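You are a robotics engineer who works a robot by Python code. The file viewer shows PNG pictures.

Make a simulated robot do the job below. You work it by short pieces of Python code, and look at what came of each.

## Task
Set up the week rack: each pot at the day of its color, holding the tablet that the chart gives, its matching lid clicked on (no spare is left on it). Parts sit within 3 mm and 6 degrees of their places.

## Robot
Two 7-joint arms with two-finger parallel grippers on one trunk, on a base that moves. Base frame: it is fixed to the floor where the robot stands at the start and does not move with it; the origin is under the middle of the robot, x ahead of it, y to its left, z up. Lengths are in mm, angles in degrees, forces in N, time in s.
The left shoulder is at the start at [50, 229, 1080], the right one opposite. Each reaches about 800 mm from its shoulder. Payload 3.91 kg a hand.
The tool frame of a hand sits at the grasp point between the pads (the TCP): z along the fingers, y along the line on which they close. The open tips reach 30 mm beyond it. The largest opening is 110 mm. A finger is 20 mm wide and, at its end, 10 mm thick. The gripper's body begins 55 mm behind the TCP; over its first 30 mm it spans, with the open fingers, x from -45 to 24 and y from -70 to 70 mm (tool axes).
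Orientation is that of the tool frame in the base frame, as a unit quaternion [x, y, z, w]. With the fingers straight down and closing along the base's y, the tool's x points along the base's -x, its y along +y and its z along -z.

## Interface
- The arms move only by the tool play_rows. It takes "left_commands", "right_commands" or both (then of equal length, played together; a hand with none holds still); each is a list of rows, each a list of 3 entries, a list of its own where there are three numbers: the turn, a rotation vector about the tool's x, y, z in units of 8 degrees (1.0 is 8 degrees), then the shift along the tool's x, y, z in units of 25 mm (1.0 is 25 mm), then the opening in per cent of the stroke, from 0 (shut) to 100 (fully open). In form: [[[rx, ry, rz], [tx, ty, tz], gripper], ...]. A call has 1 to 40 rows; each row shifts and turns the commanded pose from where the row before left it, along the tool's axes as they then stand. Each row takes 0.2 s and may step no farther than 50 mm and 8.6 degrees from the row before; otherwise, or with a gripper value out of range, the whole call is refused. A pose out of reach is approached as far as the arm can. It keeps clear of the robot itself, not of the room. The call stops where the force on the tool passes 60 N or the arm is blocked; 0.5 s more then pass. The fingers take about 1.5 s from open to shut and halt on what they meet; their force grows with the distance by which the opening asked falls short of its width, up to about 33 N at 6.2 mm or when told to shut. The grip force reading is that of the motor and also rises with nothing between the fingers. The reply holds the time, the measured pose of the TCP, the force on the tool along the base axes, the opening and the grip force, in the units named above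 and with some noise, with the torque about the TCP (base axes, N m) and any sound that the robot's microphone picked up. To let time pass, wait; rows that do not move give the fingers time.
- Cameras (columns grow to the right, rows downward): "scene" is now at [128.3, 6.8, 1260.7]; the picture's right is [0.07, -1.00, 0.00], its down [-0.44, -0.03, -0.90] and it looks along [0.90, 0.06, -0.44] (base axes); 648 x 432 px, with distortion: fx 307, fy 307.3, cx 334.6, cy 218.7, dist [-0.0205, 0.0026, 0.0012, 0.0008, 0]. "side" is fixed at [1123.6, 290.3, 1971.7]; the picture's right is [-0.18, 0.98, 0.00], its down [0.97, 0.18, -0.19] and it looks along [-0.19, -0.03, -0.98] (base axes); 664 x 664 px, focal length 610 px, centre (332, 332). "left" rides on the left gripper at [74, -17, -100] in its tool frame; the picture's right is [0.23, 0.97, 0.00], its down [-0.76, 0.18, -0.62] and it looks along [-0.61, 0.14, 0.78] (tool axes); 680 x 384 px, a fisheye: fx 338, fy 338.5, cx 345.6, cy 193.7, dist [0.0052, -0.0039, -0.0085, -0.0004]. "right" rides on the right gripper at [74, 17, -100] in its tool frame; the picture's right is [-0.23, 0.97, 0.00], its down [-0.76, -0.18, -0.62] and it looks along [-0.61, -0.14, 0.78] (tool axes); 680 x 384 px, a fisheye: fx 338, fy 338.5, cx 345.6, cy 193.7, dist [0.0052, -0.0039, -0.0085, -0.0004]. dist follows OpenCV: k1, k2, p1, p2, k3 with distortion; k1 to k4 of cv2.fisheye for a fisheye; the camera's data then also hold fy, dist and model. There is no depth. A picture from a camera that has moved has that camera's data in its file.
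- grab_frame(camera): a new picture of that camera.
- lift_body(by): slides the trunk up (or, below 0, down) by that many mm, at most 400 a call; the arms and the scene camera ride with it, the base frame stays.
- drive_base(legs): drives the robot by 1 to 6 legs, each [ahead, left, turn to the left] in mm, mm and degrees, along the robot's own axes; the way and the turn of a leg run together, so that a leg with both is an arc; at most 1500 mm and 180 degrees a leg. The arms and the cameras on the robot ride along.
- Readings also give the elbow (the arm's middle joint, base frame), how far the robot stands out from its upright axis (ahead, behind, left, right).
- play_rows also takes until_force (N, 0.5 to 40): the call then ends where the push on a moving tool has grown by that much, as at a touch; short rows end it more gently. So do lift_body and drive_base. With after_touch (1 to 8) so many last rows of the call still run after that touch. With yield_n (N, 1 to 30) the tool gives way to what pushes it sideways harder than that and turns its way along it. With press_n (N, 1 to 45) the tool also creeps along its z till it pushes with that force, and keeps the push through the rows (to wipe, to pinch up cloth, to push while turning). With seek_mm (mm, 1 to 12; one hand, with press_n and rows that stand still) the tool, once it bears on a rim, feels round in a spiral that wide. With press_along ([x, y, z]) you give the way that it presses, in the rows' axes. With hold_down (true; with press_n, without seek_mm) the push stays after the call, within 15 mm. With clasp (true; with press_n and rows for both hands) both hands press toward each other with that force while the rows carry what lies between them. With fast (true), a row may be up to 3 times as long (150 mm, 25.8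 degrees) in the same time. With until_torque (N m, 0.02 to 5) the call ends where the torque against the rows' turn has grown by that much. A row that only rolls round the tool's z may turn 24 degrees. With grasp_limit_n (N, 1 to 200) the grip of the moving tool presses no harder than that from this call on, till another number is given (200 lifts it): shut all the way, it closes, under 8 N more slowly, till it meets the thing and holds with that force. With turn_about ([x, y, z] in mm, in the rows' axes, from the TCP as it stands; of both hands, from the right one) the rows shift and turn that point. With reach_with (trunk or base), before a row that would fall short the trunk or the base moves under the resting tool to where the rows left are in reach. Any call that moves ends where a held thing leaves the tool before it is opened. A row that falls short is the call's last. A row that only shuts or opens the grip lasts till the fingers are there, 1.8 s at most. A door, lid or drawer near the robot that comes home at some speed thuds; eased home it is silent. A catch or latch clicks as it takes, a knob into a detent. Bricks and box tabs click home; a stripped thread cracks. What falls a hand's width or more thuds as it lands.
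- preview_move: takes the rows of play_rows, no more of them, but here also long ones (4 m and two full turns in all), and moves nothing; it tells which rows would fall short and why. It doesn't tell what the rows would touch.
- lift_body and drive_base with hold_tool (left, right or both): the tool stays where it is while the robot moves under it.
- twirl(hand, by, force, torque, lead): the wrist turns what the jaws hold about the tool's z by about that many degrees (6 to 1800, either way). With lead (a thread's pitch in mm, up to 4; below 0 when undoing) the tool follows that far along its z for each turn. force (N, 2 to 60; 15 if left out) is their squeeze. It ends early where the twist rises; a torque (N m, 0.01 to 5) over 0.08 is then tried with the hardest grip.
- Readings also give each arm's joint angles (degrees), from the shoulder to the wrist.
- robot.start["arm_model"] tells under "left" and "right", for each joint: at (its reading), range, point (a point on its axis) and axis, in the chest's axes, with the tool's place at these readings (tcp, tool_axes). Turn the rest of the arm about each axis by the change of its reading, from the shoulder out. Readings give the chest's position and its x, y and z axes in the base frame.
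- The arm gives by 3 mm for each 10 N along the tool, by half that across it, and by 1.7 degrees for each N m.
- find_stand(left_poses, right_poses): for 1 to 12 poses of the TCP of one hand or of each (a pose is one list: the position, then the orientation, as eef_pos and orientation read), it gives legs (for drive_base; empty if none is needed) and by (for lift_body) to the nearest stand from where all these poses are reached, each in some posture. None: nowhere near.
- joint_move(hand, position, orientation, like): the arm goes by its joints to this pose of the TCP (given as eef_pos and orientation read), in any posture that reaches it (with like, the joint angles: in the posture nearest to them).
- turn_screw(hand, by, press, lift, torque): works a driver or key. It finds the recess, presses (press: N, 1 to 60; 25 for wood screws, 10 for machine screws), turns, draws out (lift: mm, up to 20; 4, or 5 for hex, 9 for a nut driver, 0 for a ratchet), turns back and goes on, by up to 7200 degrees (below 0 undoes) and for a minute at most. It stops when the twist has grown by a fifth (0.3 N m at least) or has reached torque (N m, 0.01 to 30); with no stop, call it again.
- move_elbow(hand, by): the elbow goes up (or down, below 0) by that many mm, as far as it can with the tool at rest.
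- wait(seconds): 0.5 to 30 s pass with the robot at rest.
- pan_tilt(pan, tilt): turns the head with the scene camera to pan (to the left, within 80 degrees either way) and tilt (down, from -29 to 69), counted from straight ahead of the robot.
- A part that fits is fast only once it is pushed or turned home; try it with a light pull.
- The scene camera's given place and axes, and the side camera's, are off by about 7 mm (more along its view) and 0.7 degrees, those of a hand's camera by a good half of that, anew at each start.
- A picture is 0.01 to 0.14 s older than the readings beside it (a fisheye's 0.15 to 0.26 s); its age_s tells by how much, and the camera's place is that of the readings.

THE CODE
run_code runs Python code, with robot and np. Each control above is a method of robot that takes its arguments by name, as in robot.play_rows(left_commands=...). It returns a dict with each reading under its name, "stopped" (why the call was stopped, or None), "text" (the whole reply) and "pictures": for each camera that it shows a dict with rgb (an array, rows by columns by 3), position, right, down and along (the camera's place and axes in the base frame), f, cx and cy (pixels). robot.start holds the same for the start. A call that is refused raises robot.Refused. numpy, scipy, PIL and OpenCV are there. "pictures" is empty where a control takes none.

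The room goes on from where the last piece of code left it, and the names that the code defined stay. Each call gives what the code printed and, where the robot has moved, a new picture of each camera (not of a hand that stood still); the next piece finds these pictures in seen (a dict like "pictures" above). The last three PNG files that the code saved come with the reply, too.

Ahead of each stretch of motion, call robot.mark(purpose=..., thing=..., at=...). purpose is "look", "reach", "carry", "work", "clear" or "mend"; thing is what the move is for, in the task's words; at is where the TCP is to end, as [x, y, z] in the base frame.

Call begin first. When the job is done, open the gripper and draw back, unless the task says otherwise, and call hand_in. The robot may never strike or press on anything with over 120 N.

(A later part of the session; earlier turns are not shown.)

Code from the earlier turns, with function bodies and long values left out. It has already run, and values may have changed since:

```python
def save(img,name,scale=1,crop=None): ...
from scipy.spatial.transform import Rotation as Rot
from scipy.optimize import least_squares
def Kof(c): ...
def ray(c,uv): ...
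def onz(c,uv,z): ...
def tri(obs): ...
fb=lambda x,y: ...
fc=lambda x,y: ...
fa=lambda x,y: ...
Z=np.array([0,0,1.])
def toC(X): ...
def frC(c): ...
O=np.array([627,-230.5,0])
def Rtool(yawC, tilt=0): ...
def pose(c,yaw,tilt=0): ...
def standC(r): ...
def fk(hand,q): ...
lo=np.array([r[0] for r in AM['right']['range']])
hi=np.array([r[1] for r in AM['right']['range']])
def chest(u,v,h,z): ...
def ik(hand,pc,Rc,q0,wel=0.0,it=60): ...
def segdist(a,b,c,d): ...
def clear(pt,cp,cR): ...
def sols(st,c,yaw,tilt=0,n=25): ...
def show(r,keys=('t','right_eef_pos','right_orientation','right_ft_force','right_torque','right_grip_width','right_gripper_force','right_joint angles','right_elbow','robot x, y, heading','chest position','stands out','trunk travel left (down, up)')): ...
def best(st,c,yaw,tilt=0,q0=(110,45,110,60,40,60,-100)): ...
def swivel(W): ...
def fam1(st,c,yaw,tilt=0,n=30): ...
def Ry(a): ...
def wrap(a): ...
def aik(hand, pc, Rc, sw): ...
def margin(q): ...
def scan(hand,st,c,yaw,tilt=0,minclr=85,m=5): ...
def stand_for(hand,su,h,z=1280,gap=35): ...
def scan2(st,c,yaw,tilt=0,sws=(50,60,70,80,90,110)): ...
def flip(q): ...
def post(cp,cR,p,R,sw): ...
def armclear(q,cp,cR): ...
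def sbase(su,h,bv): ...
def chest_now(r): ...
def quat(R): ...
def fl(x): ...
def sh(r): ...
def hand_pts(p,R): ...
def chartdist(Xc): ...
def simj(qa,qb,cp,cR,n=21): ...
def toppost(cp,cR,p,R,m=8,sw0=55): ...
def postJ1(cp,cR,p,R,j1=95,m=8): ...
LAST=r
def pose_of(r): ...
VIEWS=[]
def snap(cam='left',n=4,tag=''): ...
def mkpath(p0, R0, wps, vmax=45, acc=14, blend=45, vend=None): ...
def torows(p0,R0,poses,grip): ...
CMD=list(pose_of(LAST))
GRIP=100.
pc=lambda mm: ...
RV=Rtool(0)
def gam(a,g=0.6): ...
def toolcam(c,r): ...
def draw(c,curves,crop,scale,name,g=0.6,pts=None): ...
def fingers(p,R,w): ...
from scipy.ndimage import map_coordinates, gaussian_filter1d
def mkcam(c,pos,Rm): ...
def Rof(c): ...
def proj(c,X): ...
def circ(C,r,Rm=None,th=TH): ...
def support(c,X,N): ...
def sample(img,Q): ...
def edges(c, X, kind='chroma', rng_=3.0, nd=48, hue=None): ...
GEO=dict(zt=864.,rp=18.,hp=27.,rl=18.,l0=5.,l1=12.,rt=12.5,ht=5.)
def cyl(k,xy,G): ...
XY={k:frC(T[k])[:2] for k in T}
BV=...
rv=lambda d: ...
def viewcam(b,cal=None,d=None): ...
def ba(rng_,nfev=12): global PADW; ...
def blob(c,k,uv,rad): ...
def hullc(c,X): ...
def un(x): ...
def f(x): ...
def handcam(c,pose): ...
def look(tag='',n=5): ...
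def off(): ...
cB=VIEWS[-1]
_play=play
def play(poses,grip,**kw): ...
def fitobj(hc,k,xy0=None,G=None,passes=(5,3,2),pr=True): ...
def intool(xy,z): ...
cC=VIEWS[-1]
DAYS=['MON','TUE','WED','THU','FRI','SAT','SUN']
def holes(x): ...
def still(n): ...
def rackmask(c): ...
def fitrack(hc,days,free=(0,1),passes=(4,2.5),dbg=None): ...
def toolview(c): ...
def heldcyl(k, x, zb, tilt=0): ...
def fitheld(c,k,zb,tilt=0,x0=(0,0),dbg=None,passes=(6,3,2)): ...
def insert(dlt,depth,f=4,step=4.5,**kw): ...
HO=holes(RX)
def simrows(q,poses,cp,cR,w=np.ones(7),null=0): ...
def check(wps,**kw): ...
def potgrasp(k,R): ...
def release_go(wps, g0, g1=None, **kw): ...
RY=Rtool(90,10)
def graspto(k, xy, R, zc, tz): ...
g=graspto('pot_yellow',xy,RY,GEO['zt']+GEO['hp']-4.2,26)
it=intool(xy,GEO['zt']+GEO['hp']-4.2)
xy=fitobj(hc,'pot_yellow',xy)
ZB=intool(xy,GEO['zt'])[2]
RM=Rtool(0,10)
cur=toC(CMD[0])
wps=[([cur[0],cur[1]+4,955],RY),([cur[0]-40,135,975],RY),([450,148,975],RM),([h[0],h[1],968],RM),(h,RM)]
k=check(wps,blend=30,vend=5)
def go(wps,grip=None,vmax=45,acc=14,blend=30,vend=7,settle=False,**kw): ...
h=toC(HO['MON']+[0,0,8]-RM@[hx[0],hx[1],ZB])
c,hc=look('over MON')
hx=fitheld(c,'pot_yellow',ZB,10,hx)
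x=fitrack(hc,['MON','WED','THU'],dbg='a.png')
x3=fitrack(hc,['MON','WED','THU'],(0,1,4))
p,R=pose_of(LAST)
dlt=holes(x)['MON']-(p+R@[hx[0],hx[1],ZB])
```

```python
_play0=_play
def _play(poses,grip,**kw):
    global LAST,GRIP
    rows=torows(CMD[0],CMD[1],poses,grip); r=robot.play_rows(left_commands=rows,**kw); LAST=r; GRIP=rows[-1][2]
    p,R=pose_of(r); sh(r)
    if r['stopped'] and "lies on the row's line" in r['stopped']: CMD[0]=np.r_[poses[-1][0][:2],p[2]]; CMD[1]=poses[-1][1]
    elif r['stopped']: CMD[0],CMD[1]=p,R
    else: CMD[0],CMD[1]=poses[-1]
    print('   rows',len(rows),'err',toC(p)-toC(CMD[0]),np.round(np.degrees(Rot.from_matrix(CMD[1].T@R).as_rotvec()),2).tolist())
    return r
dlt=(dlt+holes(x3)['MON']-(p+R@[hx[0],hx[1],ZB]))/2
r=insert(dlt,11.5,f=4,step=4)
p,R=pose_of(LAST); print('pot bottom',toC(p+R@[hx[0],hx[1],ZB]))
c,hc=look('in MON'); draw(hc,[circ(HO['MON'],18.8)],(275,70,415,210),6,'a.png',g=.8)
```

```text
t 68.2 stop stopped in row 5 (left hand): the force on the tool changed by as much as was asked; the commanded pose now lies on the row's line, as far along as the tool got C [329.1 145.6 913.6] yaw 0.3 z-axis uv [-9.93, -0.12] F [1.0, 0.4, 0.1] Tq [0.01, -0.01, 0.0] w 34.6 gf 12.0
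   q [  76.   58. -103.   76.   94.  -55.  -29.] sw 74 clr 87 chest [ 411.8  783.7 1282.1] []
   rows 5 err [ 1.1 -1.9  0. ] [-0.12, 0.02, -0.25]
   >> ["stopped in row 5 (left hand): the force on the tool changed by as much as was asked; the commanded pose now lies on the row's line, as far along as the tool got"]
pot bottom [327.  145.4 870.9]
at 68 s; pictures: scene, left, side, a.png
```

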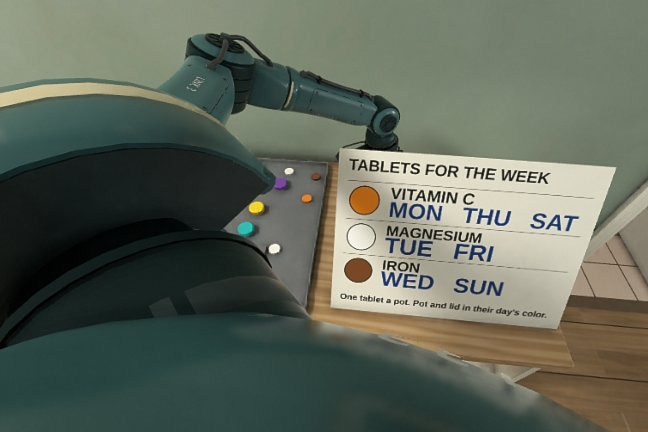

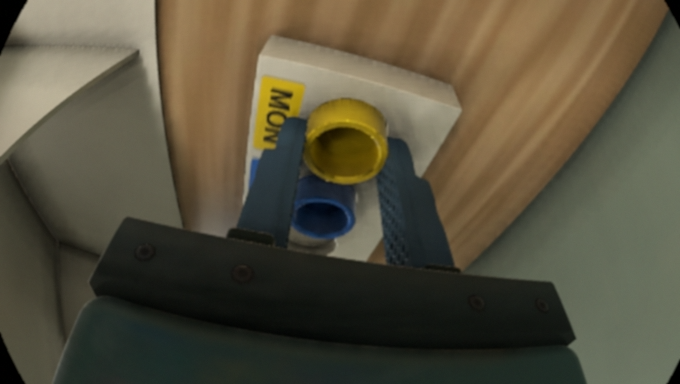

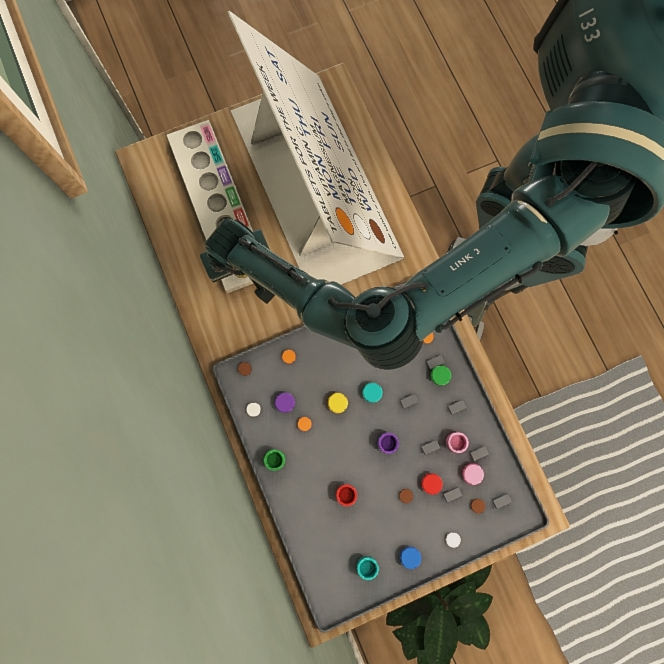

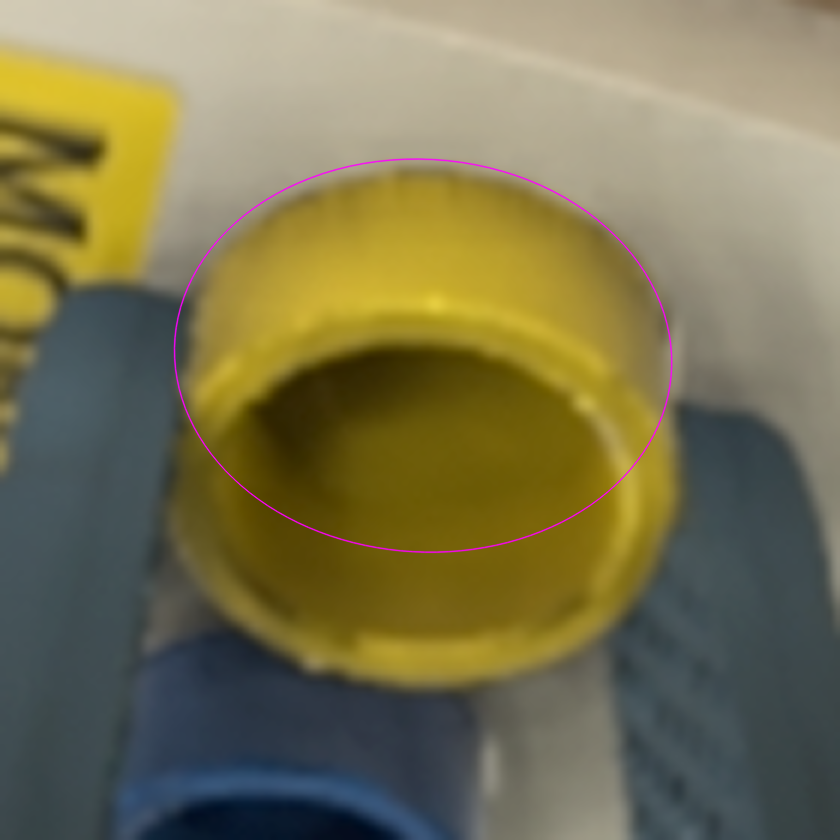

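```python
def trip(q,st,seq,pr=True):
    cp,cR=chest(*st); p,R,_,_=fk('left',q); p=cp+cR@p; R=cR@R
    for k,day in seq:
        Rp=Rtool(90,10) if k in('pot_green','pot_yellow') else RV; Rr=Rtool(0,10) if k in('pot_green','pot_yellow') else RV
        c0=toC(p); g=[*toC([*XY[k],0])[:2],906 if k[:3]=='pot' else 898]; h=[*toC(HO[day])[:2],913 if k[:3]=='pot' else 922]
        ps=mkpath(p,R,[(frC([c0[0],c0[1],968]),R),(frC([470,150,972]),RV),(frC([g[0],max(g[1],110),965]),Rp),(frC(g),Rp)],blend=30)
        q1=simrows(q,ps,cp,cR); ps2=mkpath(frC(g),Rp,[(frC([g[0],max(g[1],110),965]),Rp),(frC([470,150,972]),Rr),(frC([h[0],h[1],968]),Rr),(frC(h),Rr)],blend=30)
        q2=simrows(q1[-1],ps2,cp,cR); q=q2[-1]; p,R=frC(h),Rr; qq=np.r_[q1,q2]; mm=np.minimum(qq-lo,hi-qq).min(0)
        print('%-10s'%k,day,np.round(q1[-1]),np.round(q),'margin %.0f(j%d)'%(mm.min(),mm.argmin()+1),'clr %.0f'%armclear(q,cp,cR),'reach err %.1f'%np.linalg.norm(cp+cR@fk('left',q1[-1])[0]-frC(g)))
    return q
stA=(411.5,783.5,-134.9,1280); cp,cR=chest(*stA)
seqA=[('pot_red','WED'),('pot_green','THU'),('or1','MON'),('wh3','TUE'),('br3','WED'),('lid_yellow','MON'),('lid_blue','TUE'),('lid_red','WED')]
print('as is'); trip(np.array(LAST['left_joint angles']),stA,seqA)
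print('raised'); trip(postJ1(cp,cR,CMD[0],CMD[1],95)[0],stA,seqA)
```

```text
as is
pot_red    WED [  84.  101. -126.   68.  110.  -53.  -85.] [  77.   36. -102.   54.   93.  -68.  -26.] margin 21(j3) clr 65 reach err 0.0
pot_green  THU [  77.   85. -117.   63.  106.  -45.   19.] [  77.   32. -103.   50.  100.  -59.  -29.] margin 30(j3) clr 61 reach err 0.0
or1        MON [  81.   80. -115.   88.   90.  -55.  -37.] [  82.   52. -109.   72.   93.  -64.  -25.] margin 32(j3) clr 87 reach err 0.0
wh3        TUE [  99.  130. -127.   70.   95.  -60. -105.] [  81.   45. -108.   65.   94.  -65.  -25.] margin 14(j2) clr 82 reach err 0.0
br3        WED [  93.  141. -126.   89.   88.  -56.  -96.] [  80.   36. -107.   55.   96.  -67.  -26.] margin 3(j2) clr 75 reach err 0.0
lid_yellow MON [  84.   99. -122.   97.   86.  -52.  -46.] [  82.   52. -110.   72.   93.  -64.  -25.] margin 25(j3) clr 88 reach err 0.0
lid_blue   TUE [ 109.  115. -139.   50.  105.  -61. -110.] [  81.   45. -108.   65.   94.  -65.  -25.] margin 8(j3) clr 82 reach err 0.0
lid_red    WED [  92.  130. -127.   93.   87.  -55.  -81.] [  80.   36. -107.   55.   96.  -67.  -26.] margin 14(j2) clr 75 reach err 0.0
raised
pot_red    WED [ 135.  117. -140.   68.   75.  -75.  -84.] [  92.   28. -140.   54.  126.  -53.  -32.] margin 0(j3) clr 86 reach err 0.0
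pot_green  THU [ 102.   83. -147.   63.  113.  -42.   17.] [  87.   28. -130.   50.  124.  -49.  -34.] margin 0(j3) clr 77 reach err 0.0
or1        MON [ 105.   75. -147.   88.   97.  -48.  -37.] [ 100.   43. -145.   72.  118.  -48.  -30.] margin 0(j3) clr 104 reach err 0.0
wh3        TUE [ 120.  139. -116.   70.   71.  -77. -107.] [  97.   35. -144.   65.  123.  -50.  -31.] margin 0(j3) clr 100 reach err 0.0
br3        WED [ 102.  147. -122.   89.   79.  -65.  -98.] [  87.   33. -124.   55.  110.  -60.  -27.] margin 0(j2) clr 85 reach err 0.0
lid_yellow MON [ 111.  104. -142.   97.   80.  -59.  -47.] [  93.   48. -130.   72.  105.  -55.  -27.] margin 5(j3) clr 98 reach err 0.0
lid_blue   TUE [ 123.  121. -131.   50.   85.  -71. -109.] [  91.   41. -129.   65.  109.  -57.  -27.] margin 10(j3) clr 94 reach err 0.0
lid_red    WED [ 110.  140. -124.   93.   73.  -70.  -84.] [  89.   32. -128.   55.  113.  -59.  -28.] margin 7(j2) clr 87 reach err 0.0
at 68 s; pictures: none, as the robot has not moved
```

```python
OFF={'rack':off().copy(),'tray':np.zeros(3)}
def sidecheck(names):
    c=snap('side',4,'side'); VIEWS.pop(); cam=viewcam(dict(c=c,cam='side',d=np.zeros(6))); out={}
    for k in names:
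        try:
            xy=fitobj(cam,k,pr=False,passes=(2.5,1.5)); out[k]=None if xy is None else np.round(toC([*xy,0])[:2]-toC([*XY[k],0])[:2],1).tolist()
        except Exception as e: out[k]='err'
    print('  side',out); return out
def leave(thing,w):
    robot.mark(purpose='clear',thing=thing,at=fl(CMD[0]+[0,0,50])); return play([tuple(CMD)],pc(w))
def fetch_pot(k,Rp,thing,via=None):
    g=toC(np.r_[XY[k],GEO['zt']+GEO['hp']-3.9]-Rp@[0,0,26]-OFF['tray']); cur=toC(CMD[0]); R0_=CMD[1]
    wps=[([cur[0],cur[1],966],R0_),([455,150,972],R0_)]+(via or [])+[([g[0],g[1],962],Rp),(g,Rp)]
    kk=check(wps,blend=30,vend=7); assert kk['wall']>12 and kk['chart']>20 and kk['err']<1.5 and kk['arm']>60
    robot.mark(purpose='reach',thing=thing,at=fl(frC(g)))
    r=go(wps,pc(54),vend=5); assert not r['stopped']
    c,hc=look('at '+k); xy=fitobj(hc,k); it=intool(xy,GEO['zt']+GEO['hp']-3.9); print('  in tool',it)
    assert abs(it[0])<6.5 and abs(it[1])<5
    return close_pot(k,xy)
def close_pot(k,xy):
    global ZB,hx,TILT
    r=play([tuple(CMD)],0,grasp_limit_n=14); assert 33<r['left_grip_width']<36.5; OFF['tray']=off().copy()
    c,hc=look('hold '+k); xy=fitobj(hc,k,xy); ZB=intool(xy,GEO['zt'])[2]; R=pose_of(LAST)[1]; dn=R.T@-Z; TILT=np.degrees(np.arctan2(dn[0],dn[2]))
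    hx=fitheld(c,k,ZB,TILT,intool(xy,GEO['zt'])[:2],dbg='a.png'); print('  ZB %.1f tilt %.1f'%(ZB,TILT)); return c,hc
sidecheck(['pot_red','pot_green','pot_teal'])
leave('yellow pot',47)
RR=Rtool(0,10); c,hc=fetch_pot('pot_red',RR,'red pot')
for k in('pot_purple','br2','lid_yellow','or2','pot_green'):
    try: fitobj(hc,k)
    except Exception as e: print(k,e)
```

```text
side {'pot_red': [0.0, -0.1], 'pot_green': [-0.1, -0.2], 'pot_teal': [0.6, 0.1]}
t 68.8 stop None C [329.  145.5 913.6] yaw -0.1 z-axis uv [-9.93, -0.09] F [-0.6, -0.1, -0.7] Tq [-0.02, 0.01, 0.01] w 47.2 gf 0.0
   q [  76.   58. -103.   76.   94.  -55.  -29.] sw 74 clr 87 chest [ 411.6  783.6 1282.2] []
   rows 1 err [ 1. -2.  0.] [-0.09, 0.02, 0.11]
   >> ['left_mean force: [0.09, 0.18, 0.2]']
  plan rows 17 end q [  85.   99. -131.   60.  131.  -53. -103.] margin 16(j3) arm clr min 91 end 345 hand-chart 38 wall 70 err 0.1
t 72.7 stop None C [790.2 155.2 904.5] yaw -0.1 z-axis uv [-9.93, -0.09] F [0.3, 0.2, 0.5] Tq [0.02, 0.0, 0.03] w 54.2 gf 0.1
   q [  80.   99. -127.   60.  132.  -53. -103.] sw 46 clr 343 chest [ 411.   782.9 1277. ] []
   rows 18 err [ 1.8 -1.3 -2.1] [-0.09, 0.02, 0.11]
  fit pot_red [786.7 157.2] moved [2.8 0.8] n 20 rms 0.07 dr -1.72 st 22
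  in tool [ 0.6 -2.1 23.7]
t 74.3 stop None C [789.9 155.5 904.7] yaw -0.1 z-axis uv [-9.93, -0.09] F [0.4, 0.3, 0.1] Tq [0.02, 0.0, -0.01] w 34.4 gf 12.9
   q [  80.  100. -127.   60.  132.  -53. -103.] sw 46 clr 343 chest [ 411.   782.9 1277. ] []
   rows 1 err [ 1.6 -0.9 -1.9] [-0.09, 0.02, 0.11]
   >> ['left_mean force: [0.11, -0.17, -0.07]']
  fit pot_red [783.2 155.4] moved [-0.7 -1. ] n 46 rms 0.36 dr -0.73 st 16
  held pot_red [0.53, 0.1] dr -0.67 rms 0.31 n 42 st 15
  ZB 42.0 tilt 10.0
  fit pot_purple [731.8 260.7] moved [-0.5 -0.5] n 38 rms 0.29 dr -0.42 st 15
  fit br2 [827.2 252.2] moved [-1.4  0.3] n 24 rms 0.14 dr -0.34 st 15
  NOT FOUND lid_yellow
  NOT FOUND or2
  NOT FOUND pot_green
at 74 s; pictures: scene, left, side, a.png
```

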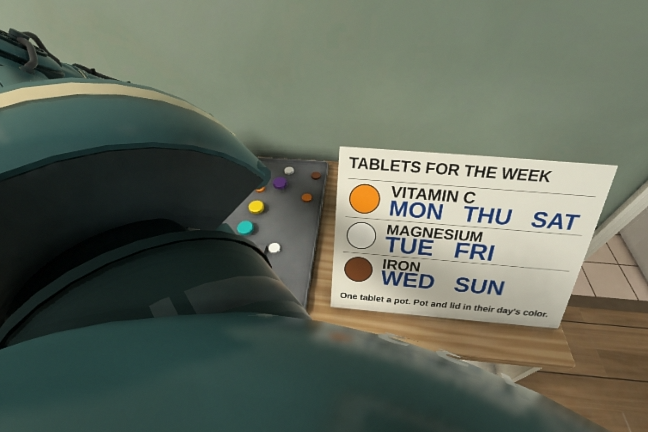

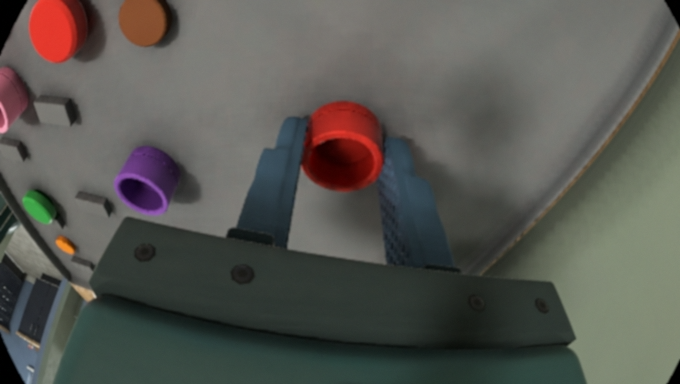

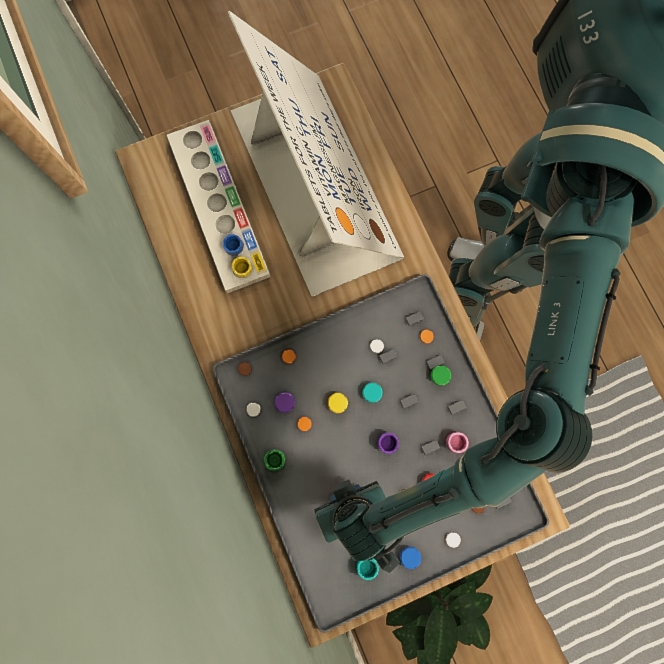

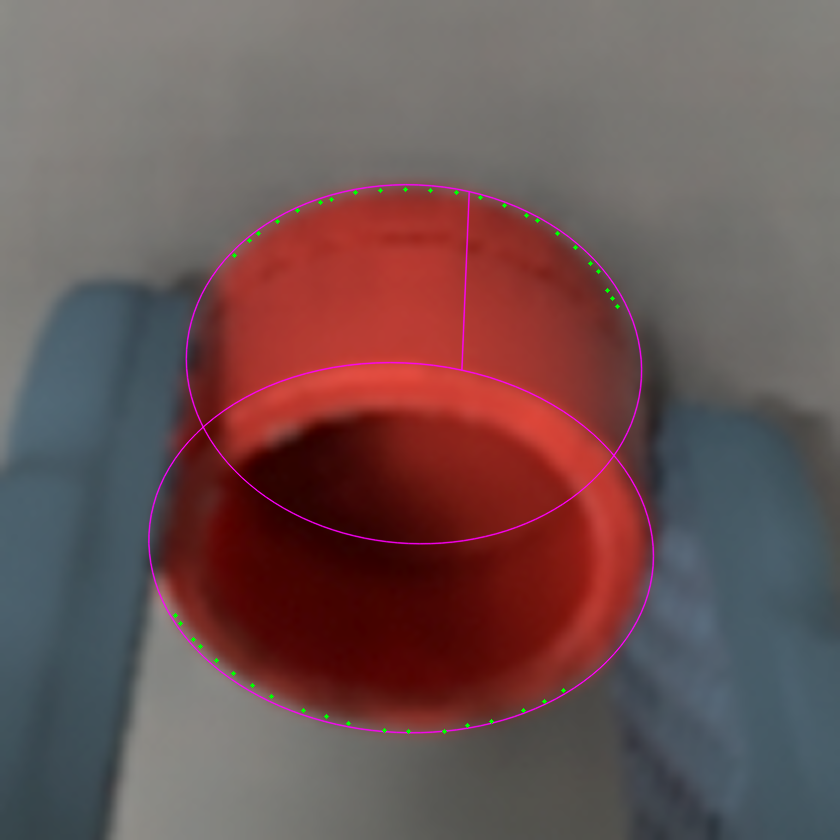

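```python
FILLED={'TUE':'blue','MON':'yellow'}
def carry_pot(k,day,Rr,thing,via=None,minarm=60):
    global hx
    cur=toC(CMD[0]); h=toC(HO[day]+[0,0,8]-Rr@[hx[0],hx[1],ZB]-OFF['rack'])
    wps=([([cur[0],cur[1],962],CMD[1])] if via is None else via)+[([455,149,972],Rr),([h[0],h[1],968],Rr),(h,Rr)]
    kk=check(wps+[(h-[0,0,17],Rr)],blend=30,vend=7); assert kk['wall']>12 and kk['chart']>20 and kk['err']<1.5 and kk['arm']>minarm
    robot.mark(purpose='carry',thing=thing,at=fl(frC(h-[0,0,16.5])))
    r=go(wps,settle=True); assert not r['stopped'] and r['left_grip_width']>33
    return measure_pot(k,day)
def measure_pot(k,day):
    global hx
    OFF['rack']=off().copy()
    c,hc=look('over '+day); hx=fitheld(c,k,ZB,TILT,hx); i=DAYS.index(day); ds=[d for d in DAYS[max(0,i-1):i+3] if d not in FILLED]
    x=fitrack(hc,ds,dbg='a.png'); x2=fitrack(hc,[day]); x3=fitrack(hc,ds,(0,1,4))
    p,R=pose_of(LAST); b=p+R@[hx[0],hx[1],ZB]; D=np.array([holes(y)[day]-b for y in(x,x2,x3)]); print('  hole-pot',np.round(toC(D+O),2).tolist())
    return D.mean(0),np.ptp(D[:,:2],axis=0).max()
def seat_pot(k,day,dlt):
    r=insert(dlt,11.5,f=4,step=4); p,R=pose_of(LAST); b=toC(p+R@[hx[0],hx[1],ZB]); print('  pot bottom',b)
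    if b[2]<872.5: FILLED[day]=k[4:]
    return b
dlt,spread=carry_pot('pot_red','WED',RR,'red pot')
assert spread<0.8 and np.linalg.norm(dlt[:2])<4
b=seat_pot('pot_red','WED',dlt)
```

```text
plan rows 19 end q [ 74.  44. -97.  63.  92. -60. -26.] margin 25(j3) arm clr min 62 end 62 hand-chart 31 wall 71 err 0.1
t 78.5 stop None C [240.3 150.  925.8] yaw -0.1 z-axis uv [-9.93, -0.09] F [0.2, 0.1, 0.3] Tq [0.01, 0.02, -0.02] w 34.2 gf 12.9
   q [ 76.  44. -98.  65.  93. -60. -26.] sw 80 clr 73 chest [ 411.9  782.2 1279.4] []
   rows 20 err [ 1.  -1.3 -1.7] [-0.09, 0.02, 0.11]
  held pot_red [0.54, 0.02] dr -0.53 rms 0.23 n 42 st 11
  rack [327.39, 146.14, -2.15, 47.05, 878.0, 18.8] rms 0.28 [('WED', 19), ('THU', 23), ('FRI', 47)]
  rack [327.37, 146.16, -2.15, 47.05, 878.0, 18.8] rms 0.33 [('WED', 19)]
  rack [327.28, 146.12, -2.15, 47.05, 877.88, 18.8] rms 0.28 [('WED', 19), ('THU', 23), ('FRI', 47)]
  hole-pot [[-0.19, -0.23, -6.35], [-0.21, -0.21, -6.35], [-0.3, -0.25, -6.47]]
t 80.2 stop stopped in row 5 (left hand): the force on the tool changed by as much as was asked; the commanded pose now lies on the row's line, as far along as the tool got C [240.8 149.  915.2] yaw -0.1 z-axis uv [-9.93, -0.09] F [1.1, -0.6, -0.4] Tq [0.02, 0.0, -0.03] w 34.3 gf 13.2
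   q [  76.   44. -100.   64.   94.  -58.  -26.] sw 78 clr 67 chest [ 412.   783.1 1277.7] []
   rows 5 err [ 1.8 -2.1  0. ] [-0.09, 0.01, 0.08]
   >> ["stopped in row 5 (left hand): the force on the tool changed by as much as was asked; the commanded pose now lies on the row's line, as far along as the tool got"]
  pot bottom [234.1 148.9 873.7]
at 80 s; pictures: scene, left, side, a.png
```

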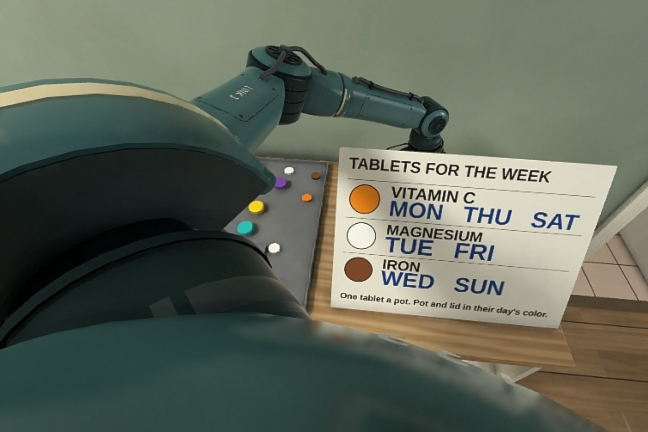

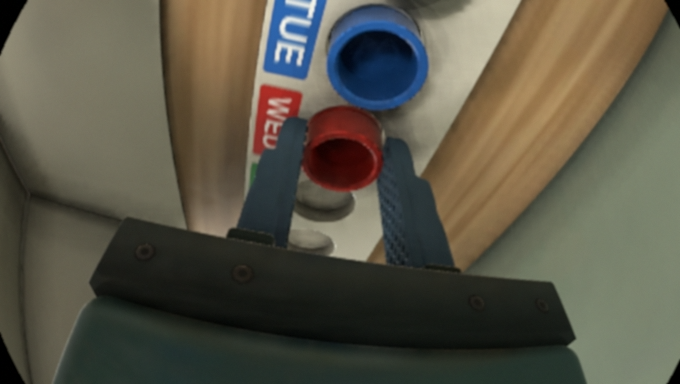

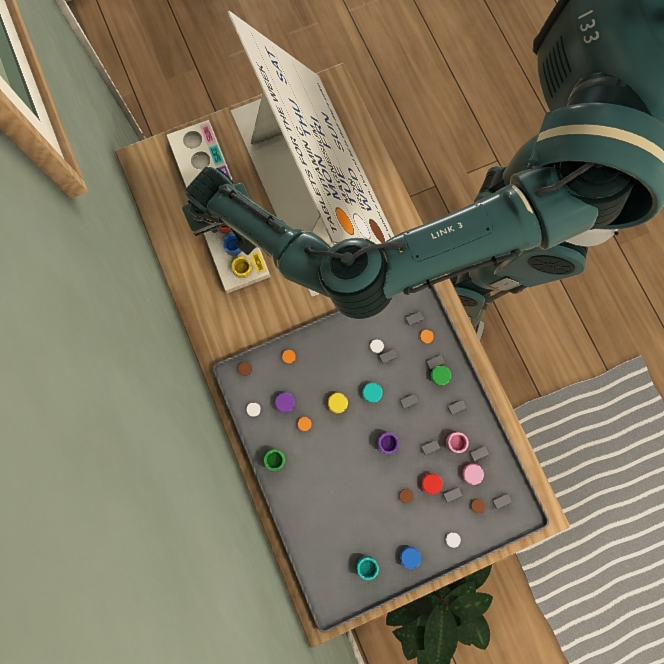

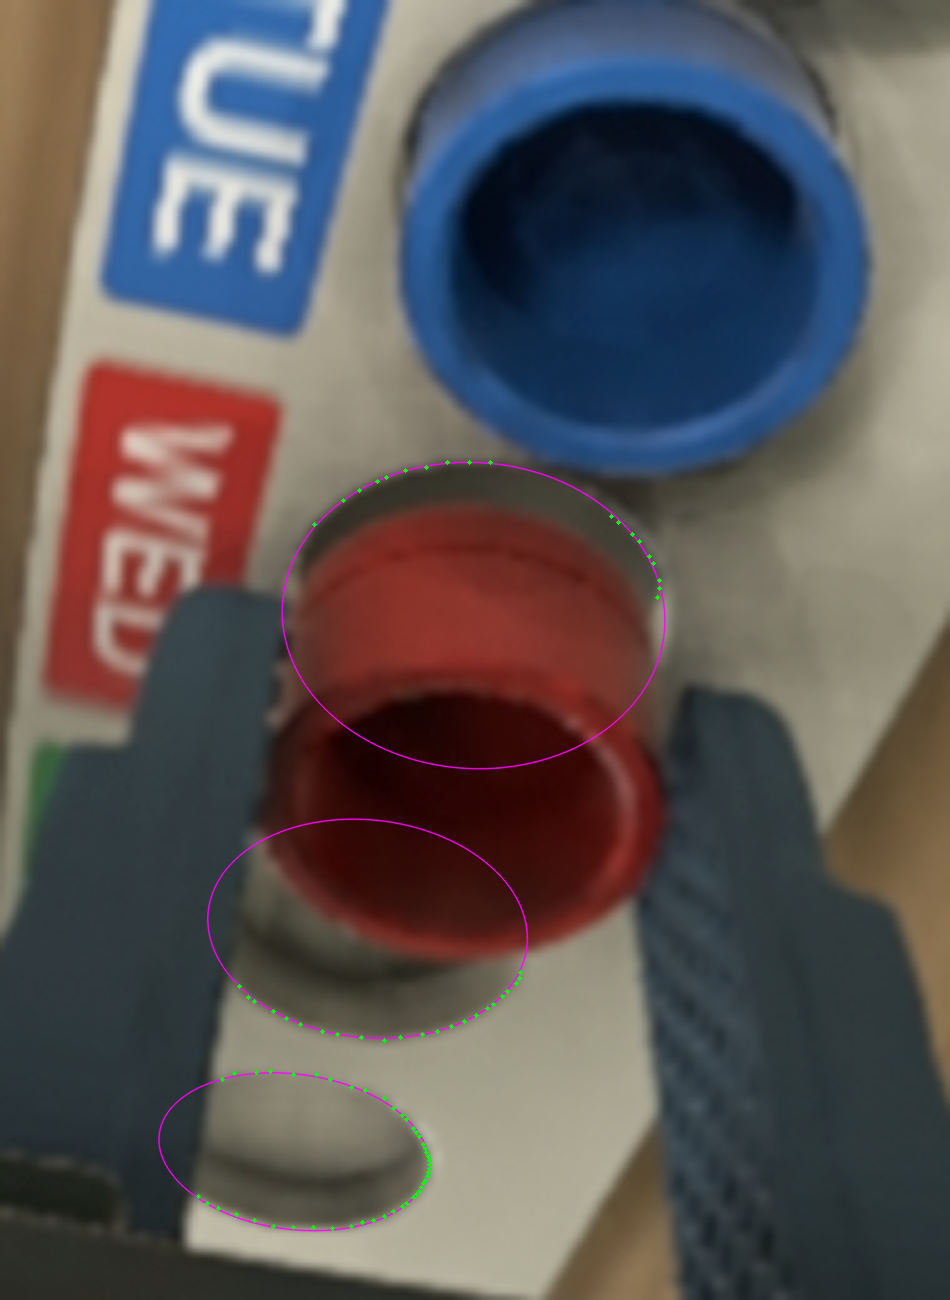

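```python
FILLED['WED']='red'
def radial(hc,C,r,sign,rg=2.5,nd=72,chan=None):
    # edge points near a level circle; sign +1: brighter outside, -1: brighter inside
    th=np.linspace(0,2*np.pi,nd,endpoint=False); Q=proj(hc,circ(C,r,th=th)); Tn=proj(hc,circ(C,r,th=th+.01))-Q; Tn/=np.linalg.norm(Tn,axis=1)[:,None]
    N=np.c_[Tn[:,1],-Tn[:,0]]; N*=np.sign(((Q-proj(hc,C))*N).sum(1))[:,None]
    t=np.arange(-rg-2,rg+2.01,.25); G=Q[:,None]+N[:,None]*t[None,:,None]; I=sum(sample(hc['rgb'],G+Tn[:,None]*o) for o in(-.8,0,.8))/3
    s=I.mean(-1) if chan is None else I@chan
    g=sign*gaussian_filter1d(s,2.0,axis=1,order=1)*4; j=g[:,8:-8].argmax(1)+8; ii=np.arange(nd)
    den=g[ii,j-1]-2*g[ii,j]+g[ii,j+1]; o=np.where(den<0,.5*(g[ii,j-1]-g[ii,j+1])/np.minimum(den,-1e-6),0).clip(-.5,.5)
    ok=(j>8)&(j<len(t)-9)&(G[...,1].min(1)>1)
    return th,N,Q+N*(t[j]+o*.25)[:,None],g[ii,j]*ok
cw=[v for v in VIEWS if v['tag']=='over WED'][0]; hw=handcam(cw,cw['pose']); C=np.r_[HO['TUE'][:2],891.2]; ri=13.8; ro=18.
for rg in(4,2.5,2):
    th,N,Q,st=radial(hw,C,ri,1,rg); m=st>3; th2,N2,Q2,st2=radial(hw,C,ro,-1,rg,chan=np.array([-.6,-.1,.7])); m2=(st2>5)&(N2[:,1]>-.1)
    s=least_squares(lambda x:np.r_[support(hw,circ(x[:3],x[3]),N[m])[1]-(N*Q).sum(1)[m],support(hw,circ(x[:3],18.0),N2[m2])[1]-(N2*Q2).sum(1)[m2]],[*C,ri],loss='soft_l1',f_scale=.3); C,ri=s.x[:3],s.x[3]
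    print(toC(C),round(ri,2),np.sqrt(np.mean(s.fun**2)),m.sum(),m2.sum())
draw(hw,[circ(C,ri),circ(C,18)],(320,0,435,110),9,'a.png',g=.7,pts=np.r_[Q[m],Q2[m2]])
cy_=[v for v in VIEWS if v['tag']=='hold yellow'][0]
save(gam(cC['rgb'],.7),'b.png',9,(310,195,390,255)); save(gam(cB['rgb'],.7),'c.png',8,(570,70,670,180))
```

```text
[280.  147.5 892. ] 14.17 0.5806366707059875 71 39
[280.  147.5 892.1] 14.16 0.49664433922793866 69 39
[280.  147.5 892.1] 14.17 0.4607854270805165 68 39
at 80 s; pictures: a.png, b.png, c.png
```

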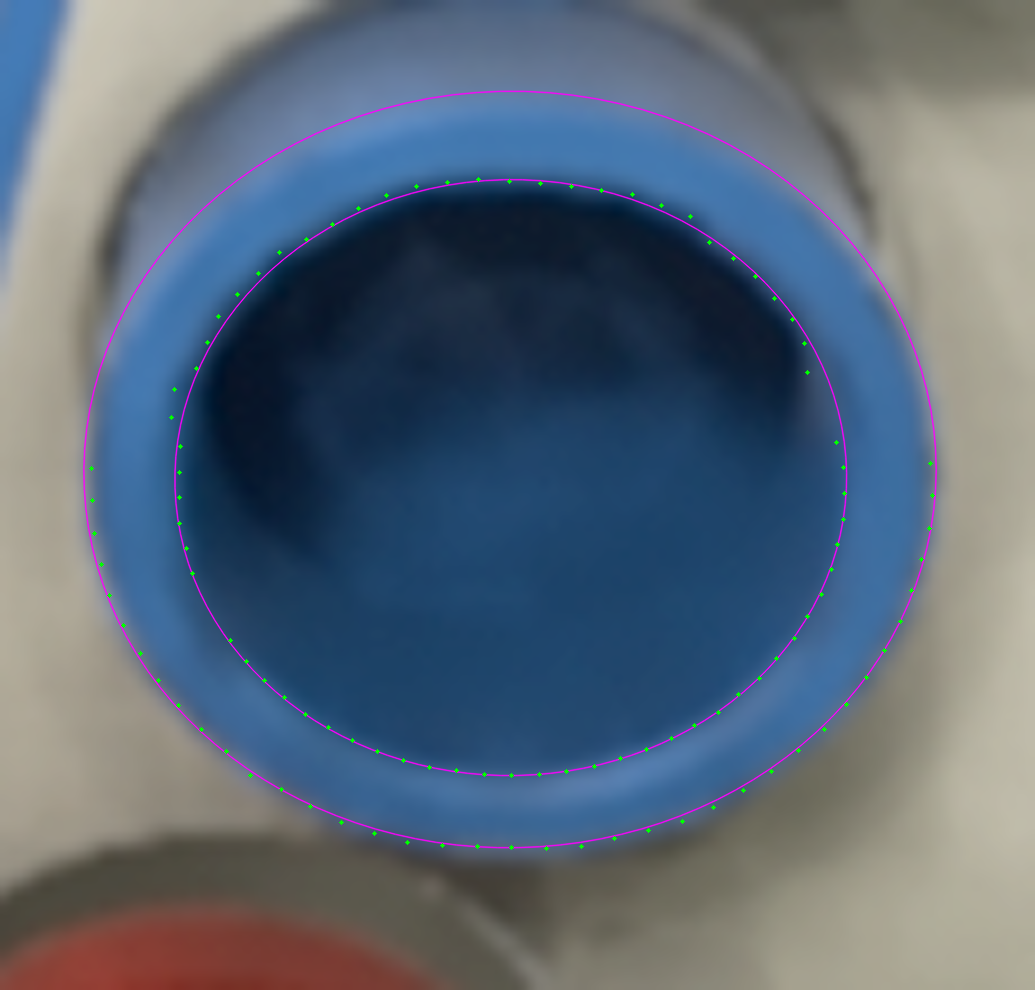

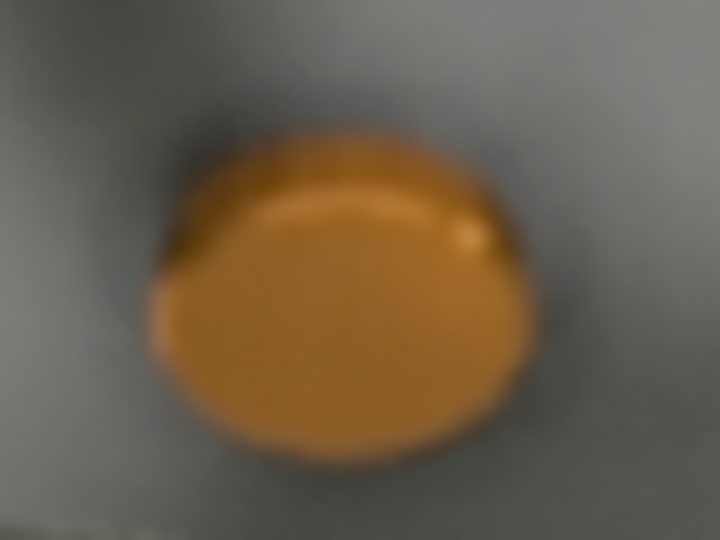

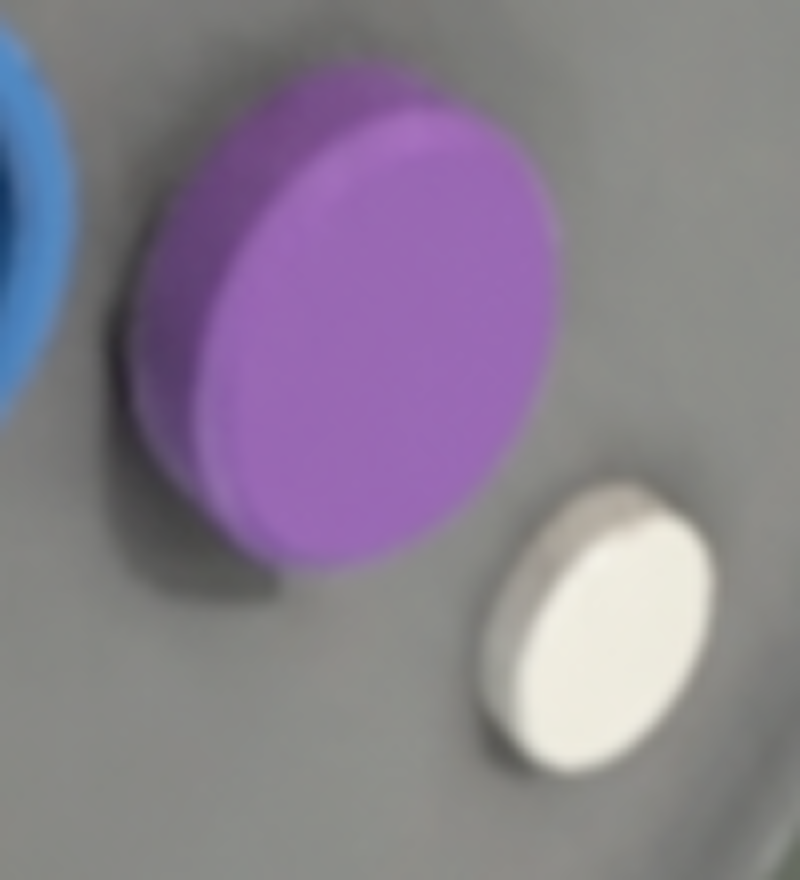

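```python
GEO['ht']=4.6; RI=14.1; ZRIM=891.6
def reach_flat(k,R,w,ztip,thing,via=None,start=None):
    g=toC(np.r_[XY[k],GEO['zt']+ztip+30]-OFF['tray']); cur=toC(CMD[0]); R0_=CMD[1]
    wps=(start if start is not None else [([cur[0],cur[1],966],R0_),([455,150,970],RV)])+(via or [])+[([g[0],g[1],952],R),(g,R)]
    kk=check(wps,blend=30,vend=7); assert kk['wall']>12 and kk['chart']>20 and kk['err']<1.5 and kk['arm']>55
    robot.mark(purpose='reach',thing=thing,at=fl(frC(g)))
    r=go(wps,pc(w),settle=True); assert not r['stopped']; OFF['tray']=off().copy()
    c,hc=look('at '+k); xy=fitobj(hc,k); it=intool(xy,GEO['zt']); print('  in tool',it)
    draw(hc,[cyl(k,xy,GEO)],(255,70,435,220),5,'a.png',g=.8)
    return c,hc,xy,it
sidecheck(['or1','or2','wh3','br3'])
leave('red pot',47)
c,hc,xy,it=reach_flat('or1',RV,42,5,'orange tablet')
```

```text
side {'or1': [-0.2, -0.1], 'or2': [0.0, -0.1], 'wh3': [-0.1, 0.4], 'br3': [-0.1, -0.2]}
t 80.8 stop None C [240.6 149.5 915.3] yaw -0.1 z-axis uv [-9.93, -0.09] F [0.5, 0.9, -0.4] Tq [0.01, 0.0, -0.02] w 47.6 gf 0.0
   q [  76.   44. -100.   64.   94.  -58.  -26.] sw 78 clr 68 chest [ 411.9  782.8 1277.7] []
   rows 1 err [ 1.6 -1.5  0.1] [-0.09, 0.01, 0.08]
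   >> ['left_mean force: [0.22, -0.22, -0.05]']
  plan rows 12 end q [  76.   80. -109.   88.   88.  -57.  -36.] margin 38(j3) arm clr min 75 end 148 hand-chart 35 wall 72 err 0.1
t 83.7 stop None C [514.4 161.3 899.9] yaw 0.1 z-axis uv [0.0, 0.0] F [0.5, 1.0, 0.4] Tq [0.0, 0.01, -0.05] w 41.8 gf 0.2
   q [  71.   80. -103.   88.   87.  -58.  -36.] sw 67 clr 148 chest [ 411.8  783.  1277.7] []
   rows 14 err [ 0.3  0.1 -0.3] [0.0, 0.0, -0.13]
  fit or1 [515.6 161.1] moved [-0.2  0.9] n 48 rms 0.37 dr 0.08 st 28
  in tool [ 1.2  0.2 36.7]
at 84 s; pictures: scene, left, side, a.png
```

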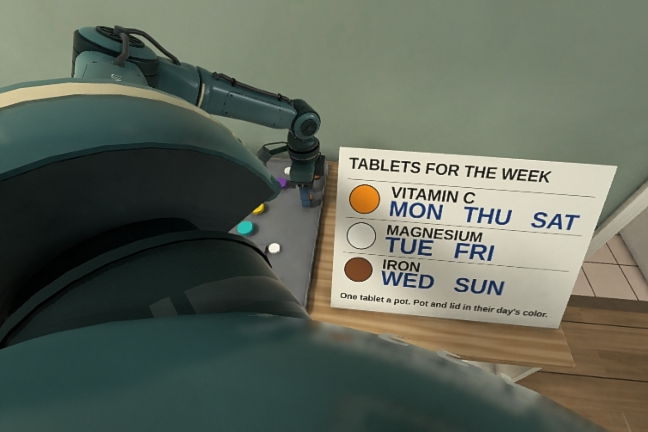

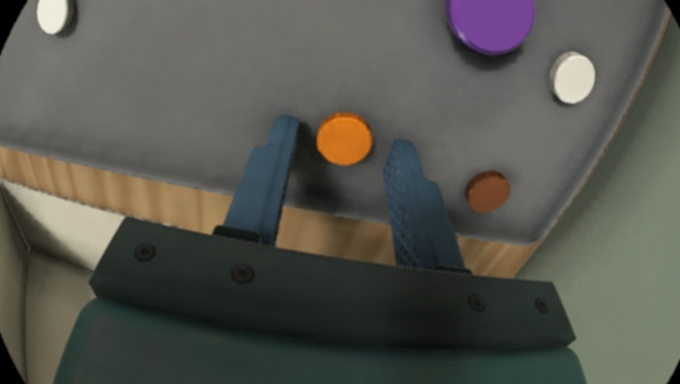

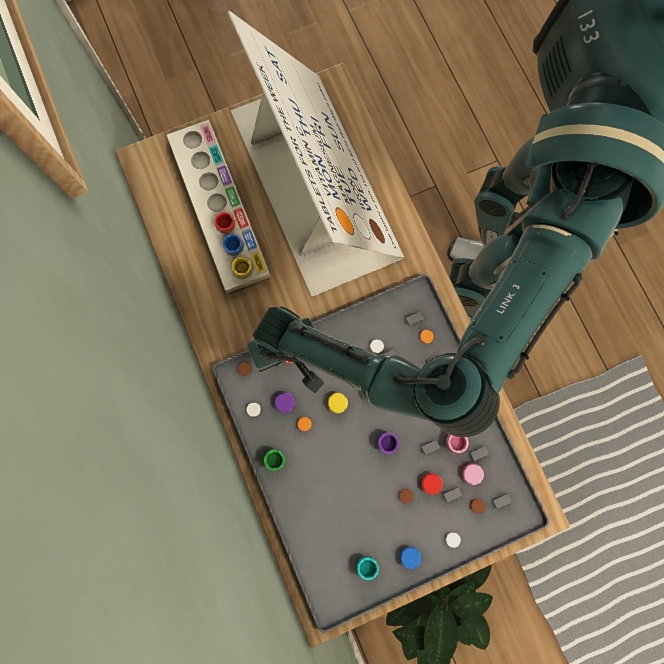

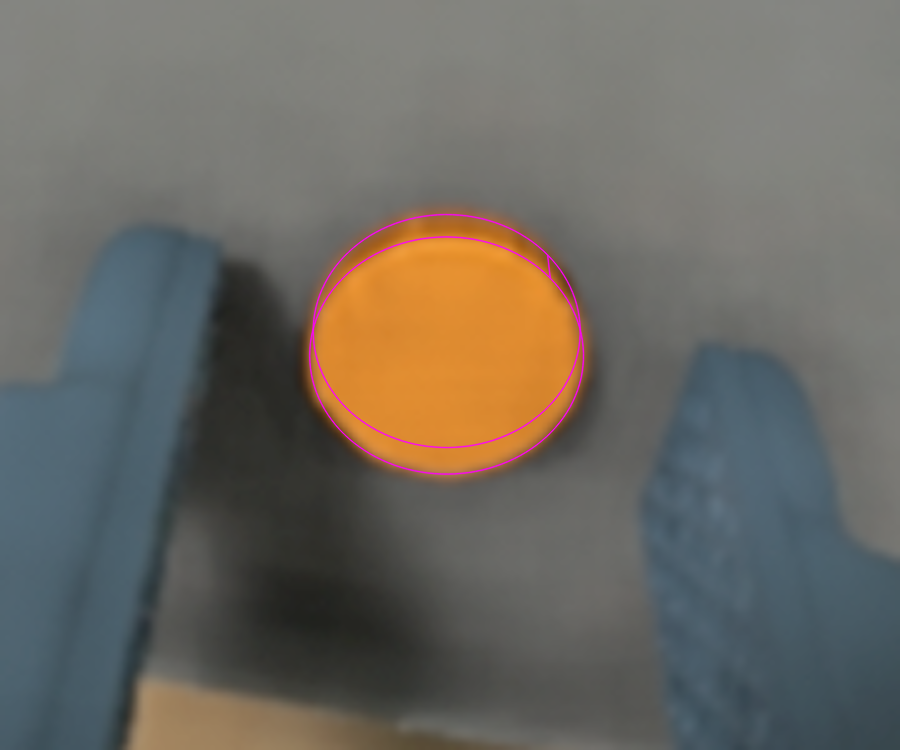

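```python
def grip_flat(k,it,tip,lim,wr):
    global ZB,hx,TILT
    d=CMD[1]@np.array([it[0],it[1],it[2]-30-tip]); p0=CMD[0]
    r=play([(p0+d*.7,CMD[1]),(p0+d,CMD[1]),(p0+d,CMD[1])],[GRIP,GRIP,0],grasp_limit_n=lim)
    ZB=pose_of(LAST)[0][2]-GEO['zt']; TILT=0
    c,hc=look('hold '+k); hx=fitheld(c,k,ZB,0,(0,0),dbg='a.png'); print('  ZB %.1f'%ZB)
    assert wr[0]<r['left_grip_width']<wr[1]
    return c,hc
c,hc=grip_flat('or1',it,1.0,10,(22,26))
```

```text
t 86.0 stop None C [514.9 159.8 895.2] yaw 0.1 z-axis uv [0.0, 0.0] F [-0.8, 0.0, 2.8] Tq [0.05, 0.01, 0.0] w 23.9 gf 9.1
   q [  70.   80. -103.   88.   88.  -57.  -36.] sw 67 clr 150 chest [ 411.8  783.2 1277.7] []
   rows 3 err [-0.5 -1.2  0.7] [0.0, 0.0, -0.13]
  held or1 [0.16, 0.07] dr 0.53 rms 0.29 n 42 st 25
  ZB 32.0
at 86 s; pictures: scene, left, side, a.png
```

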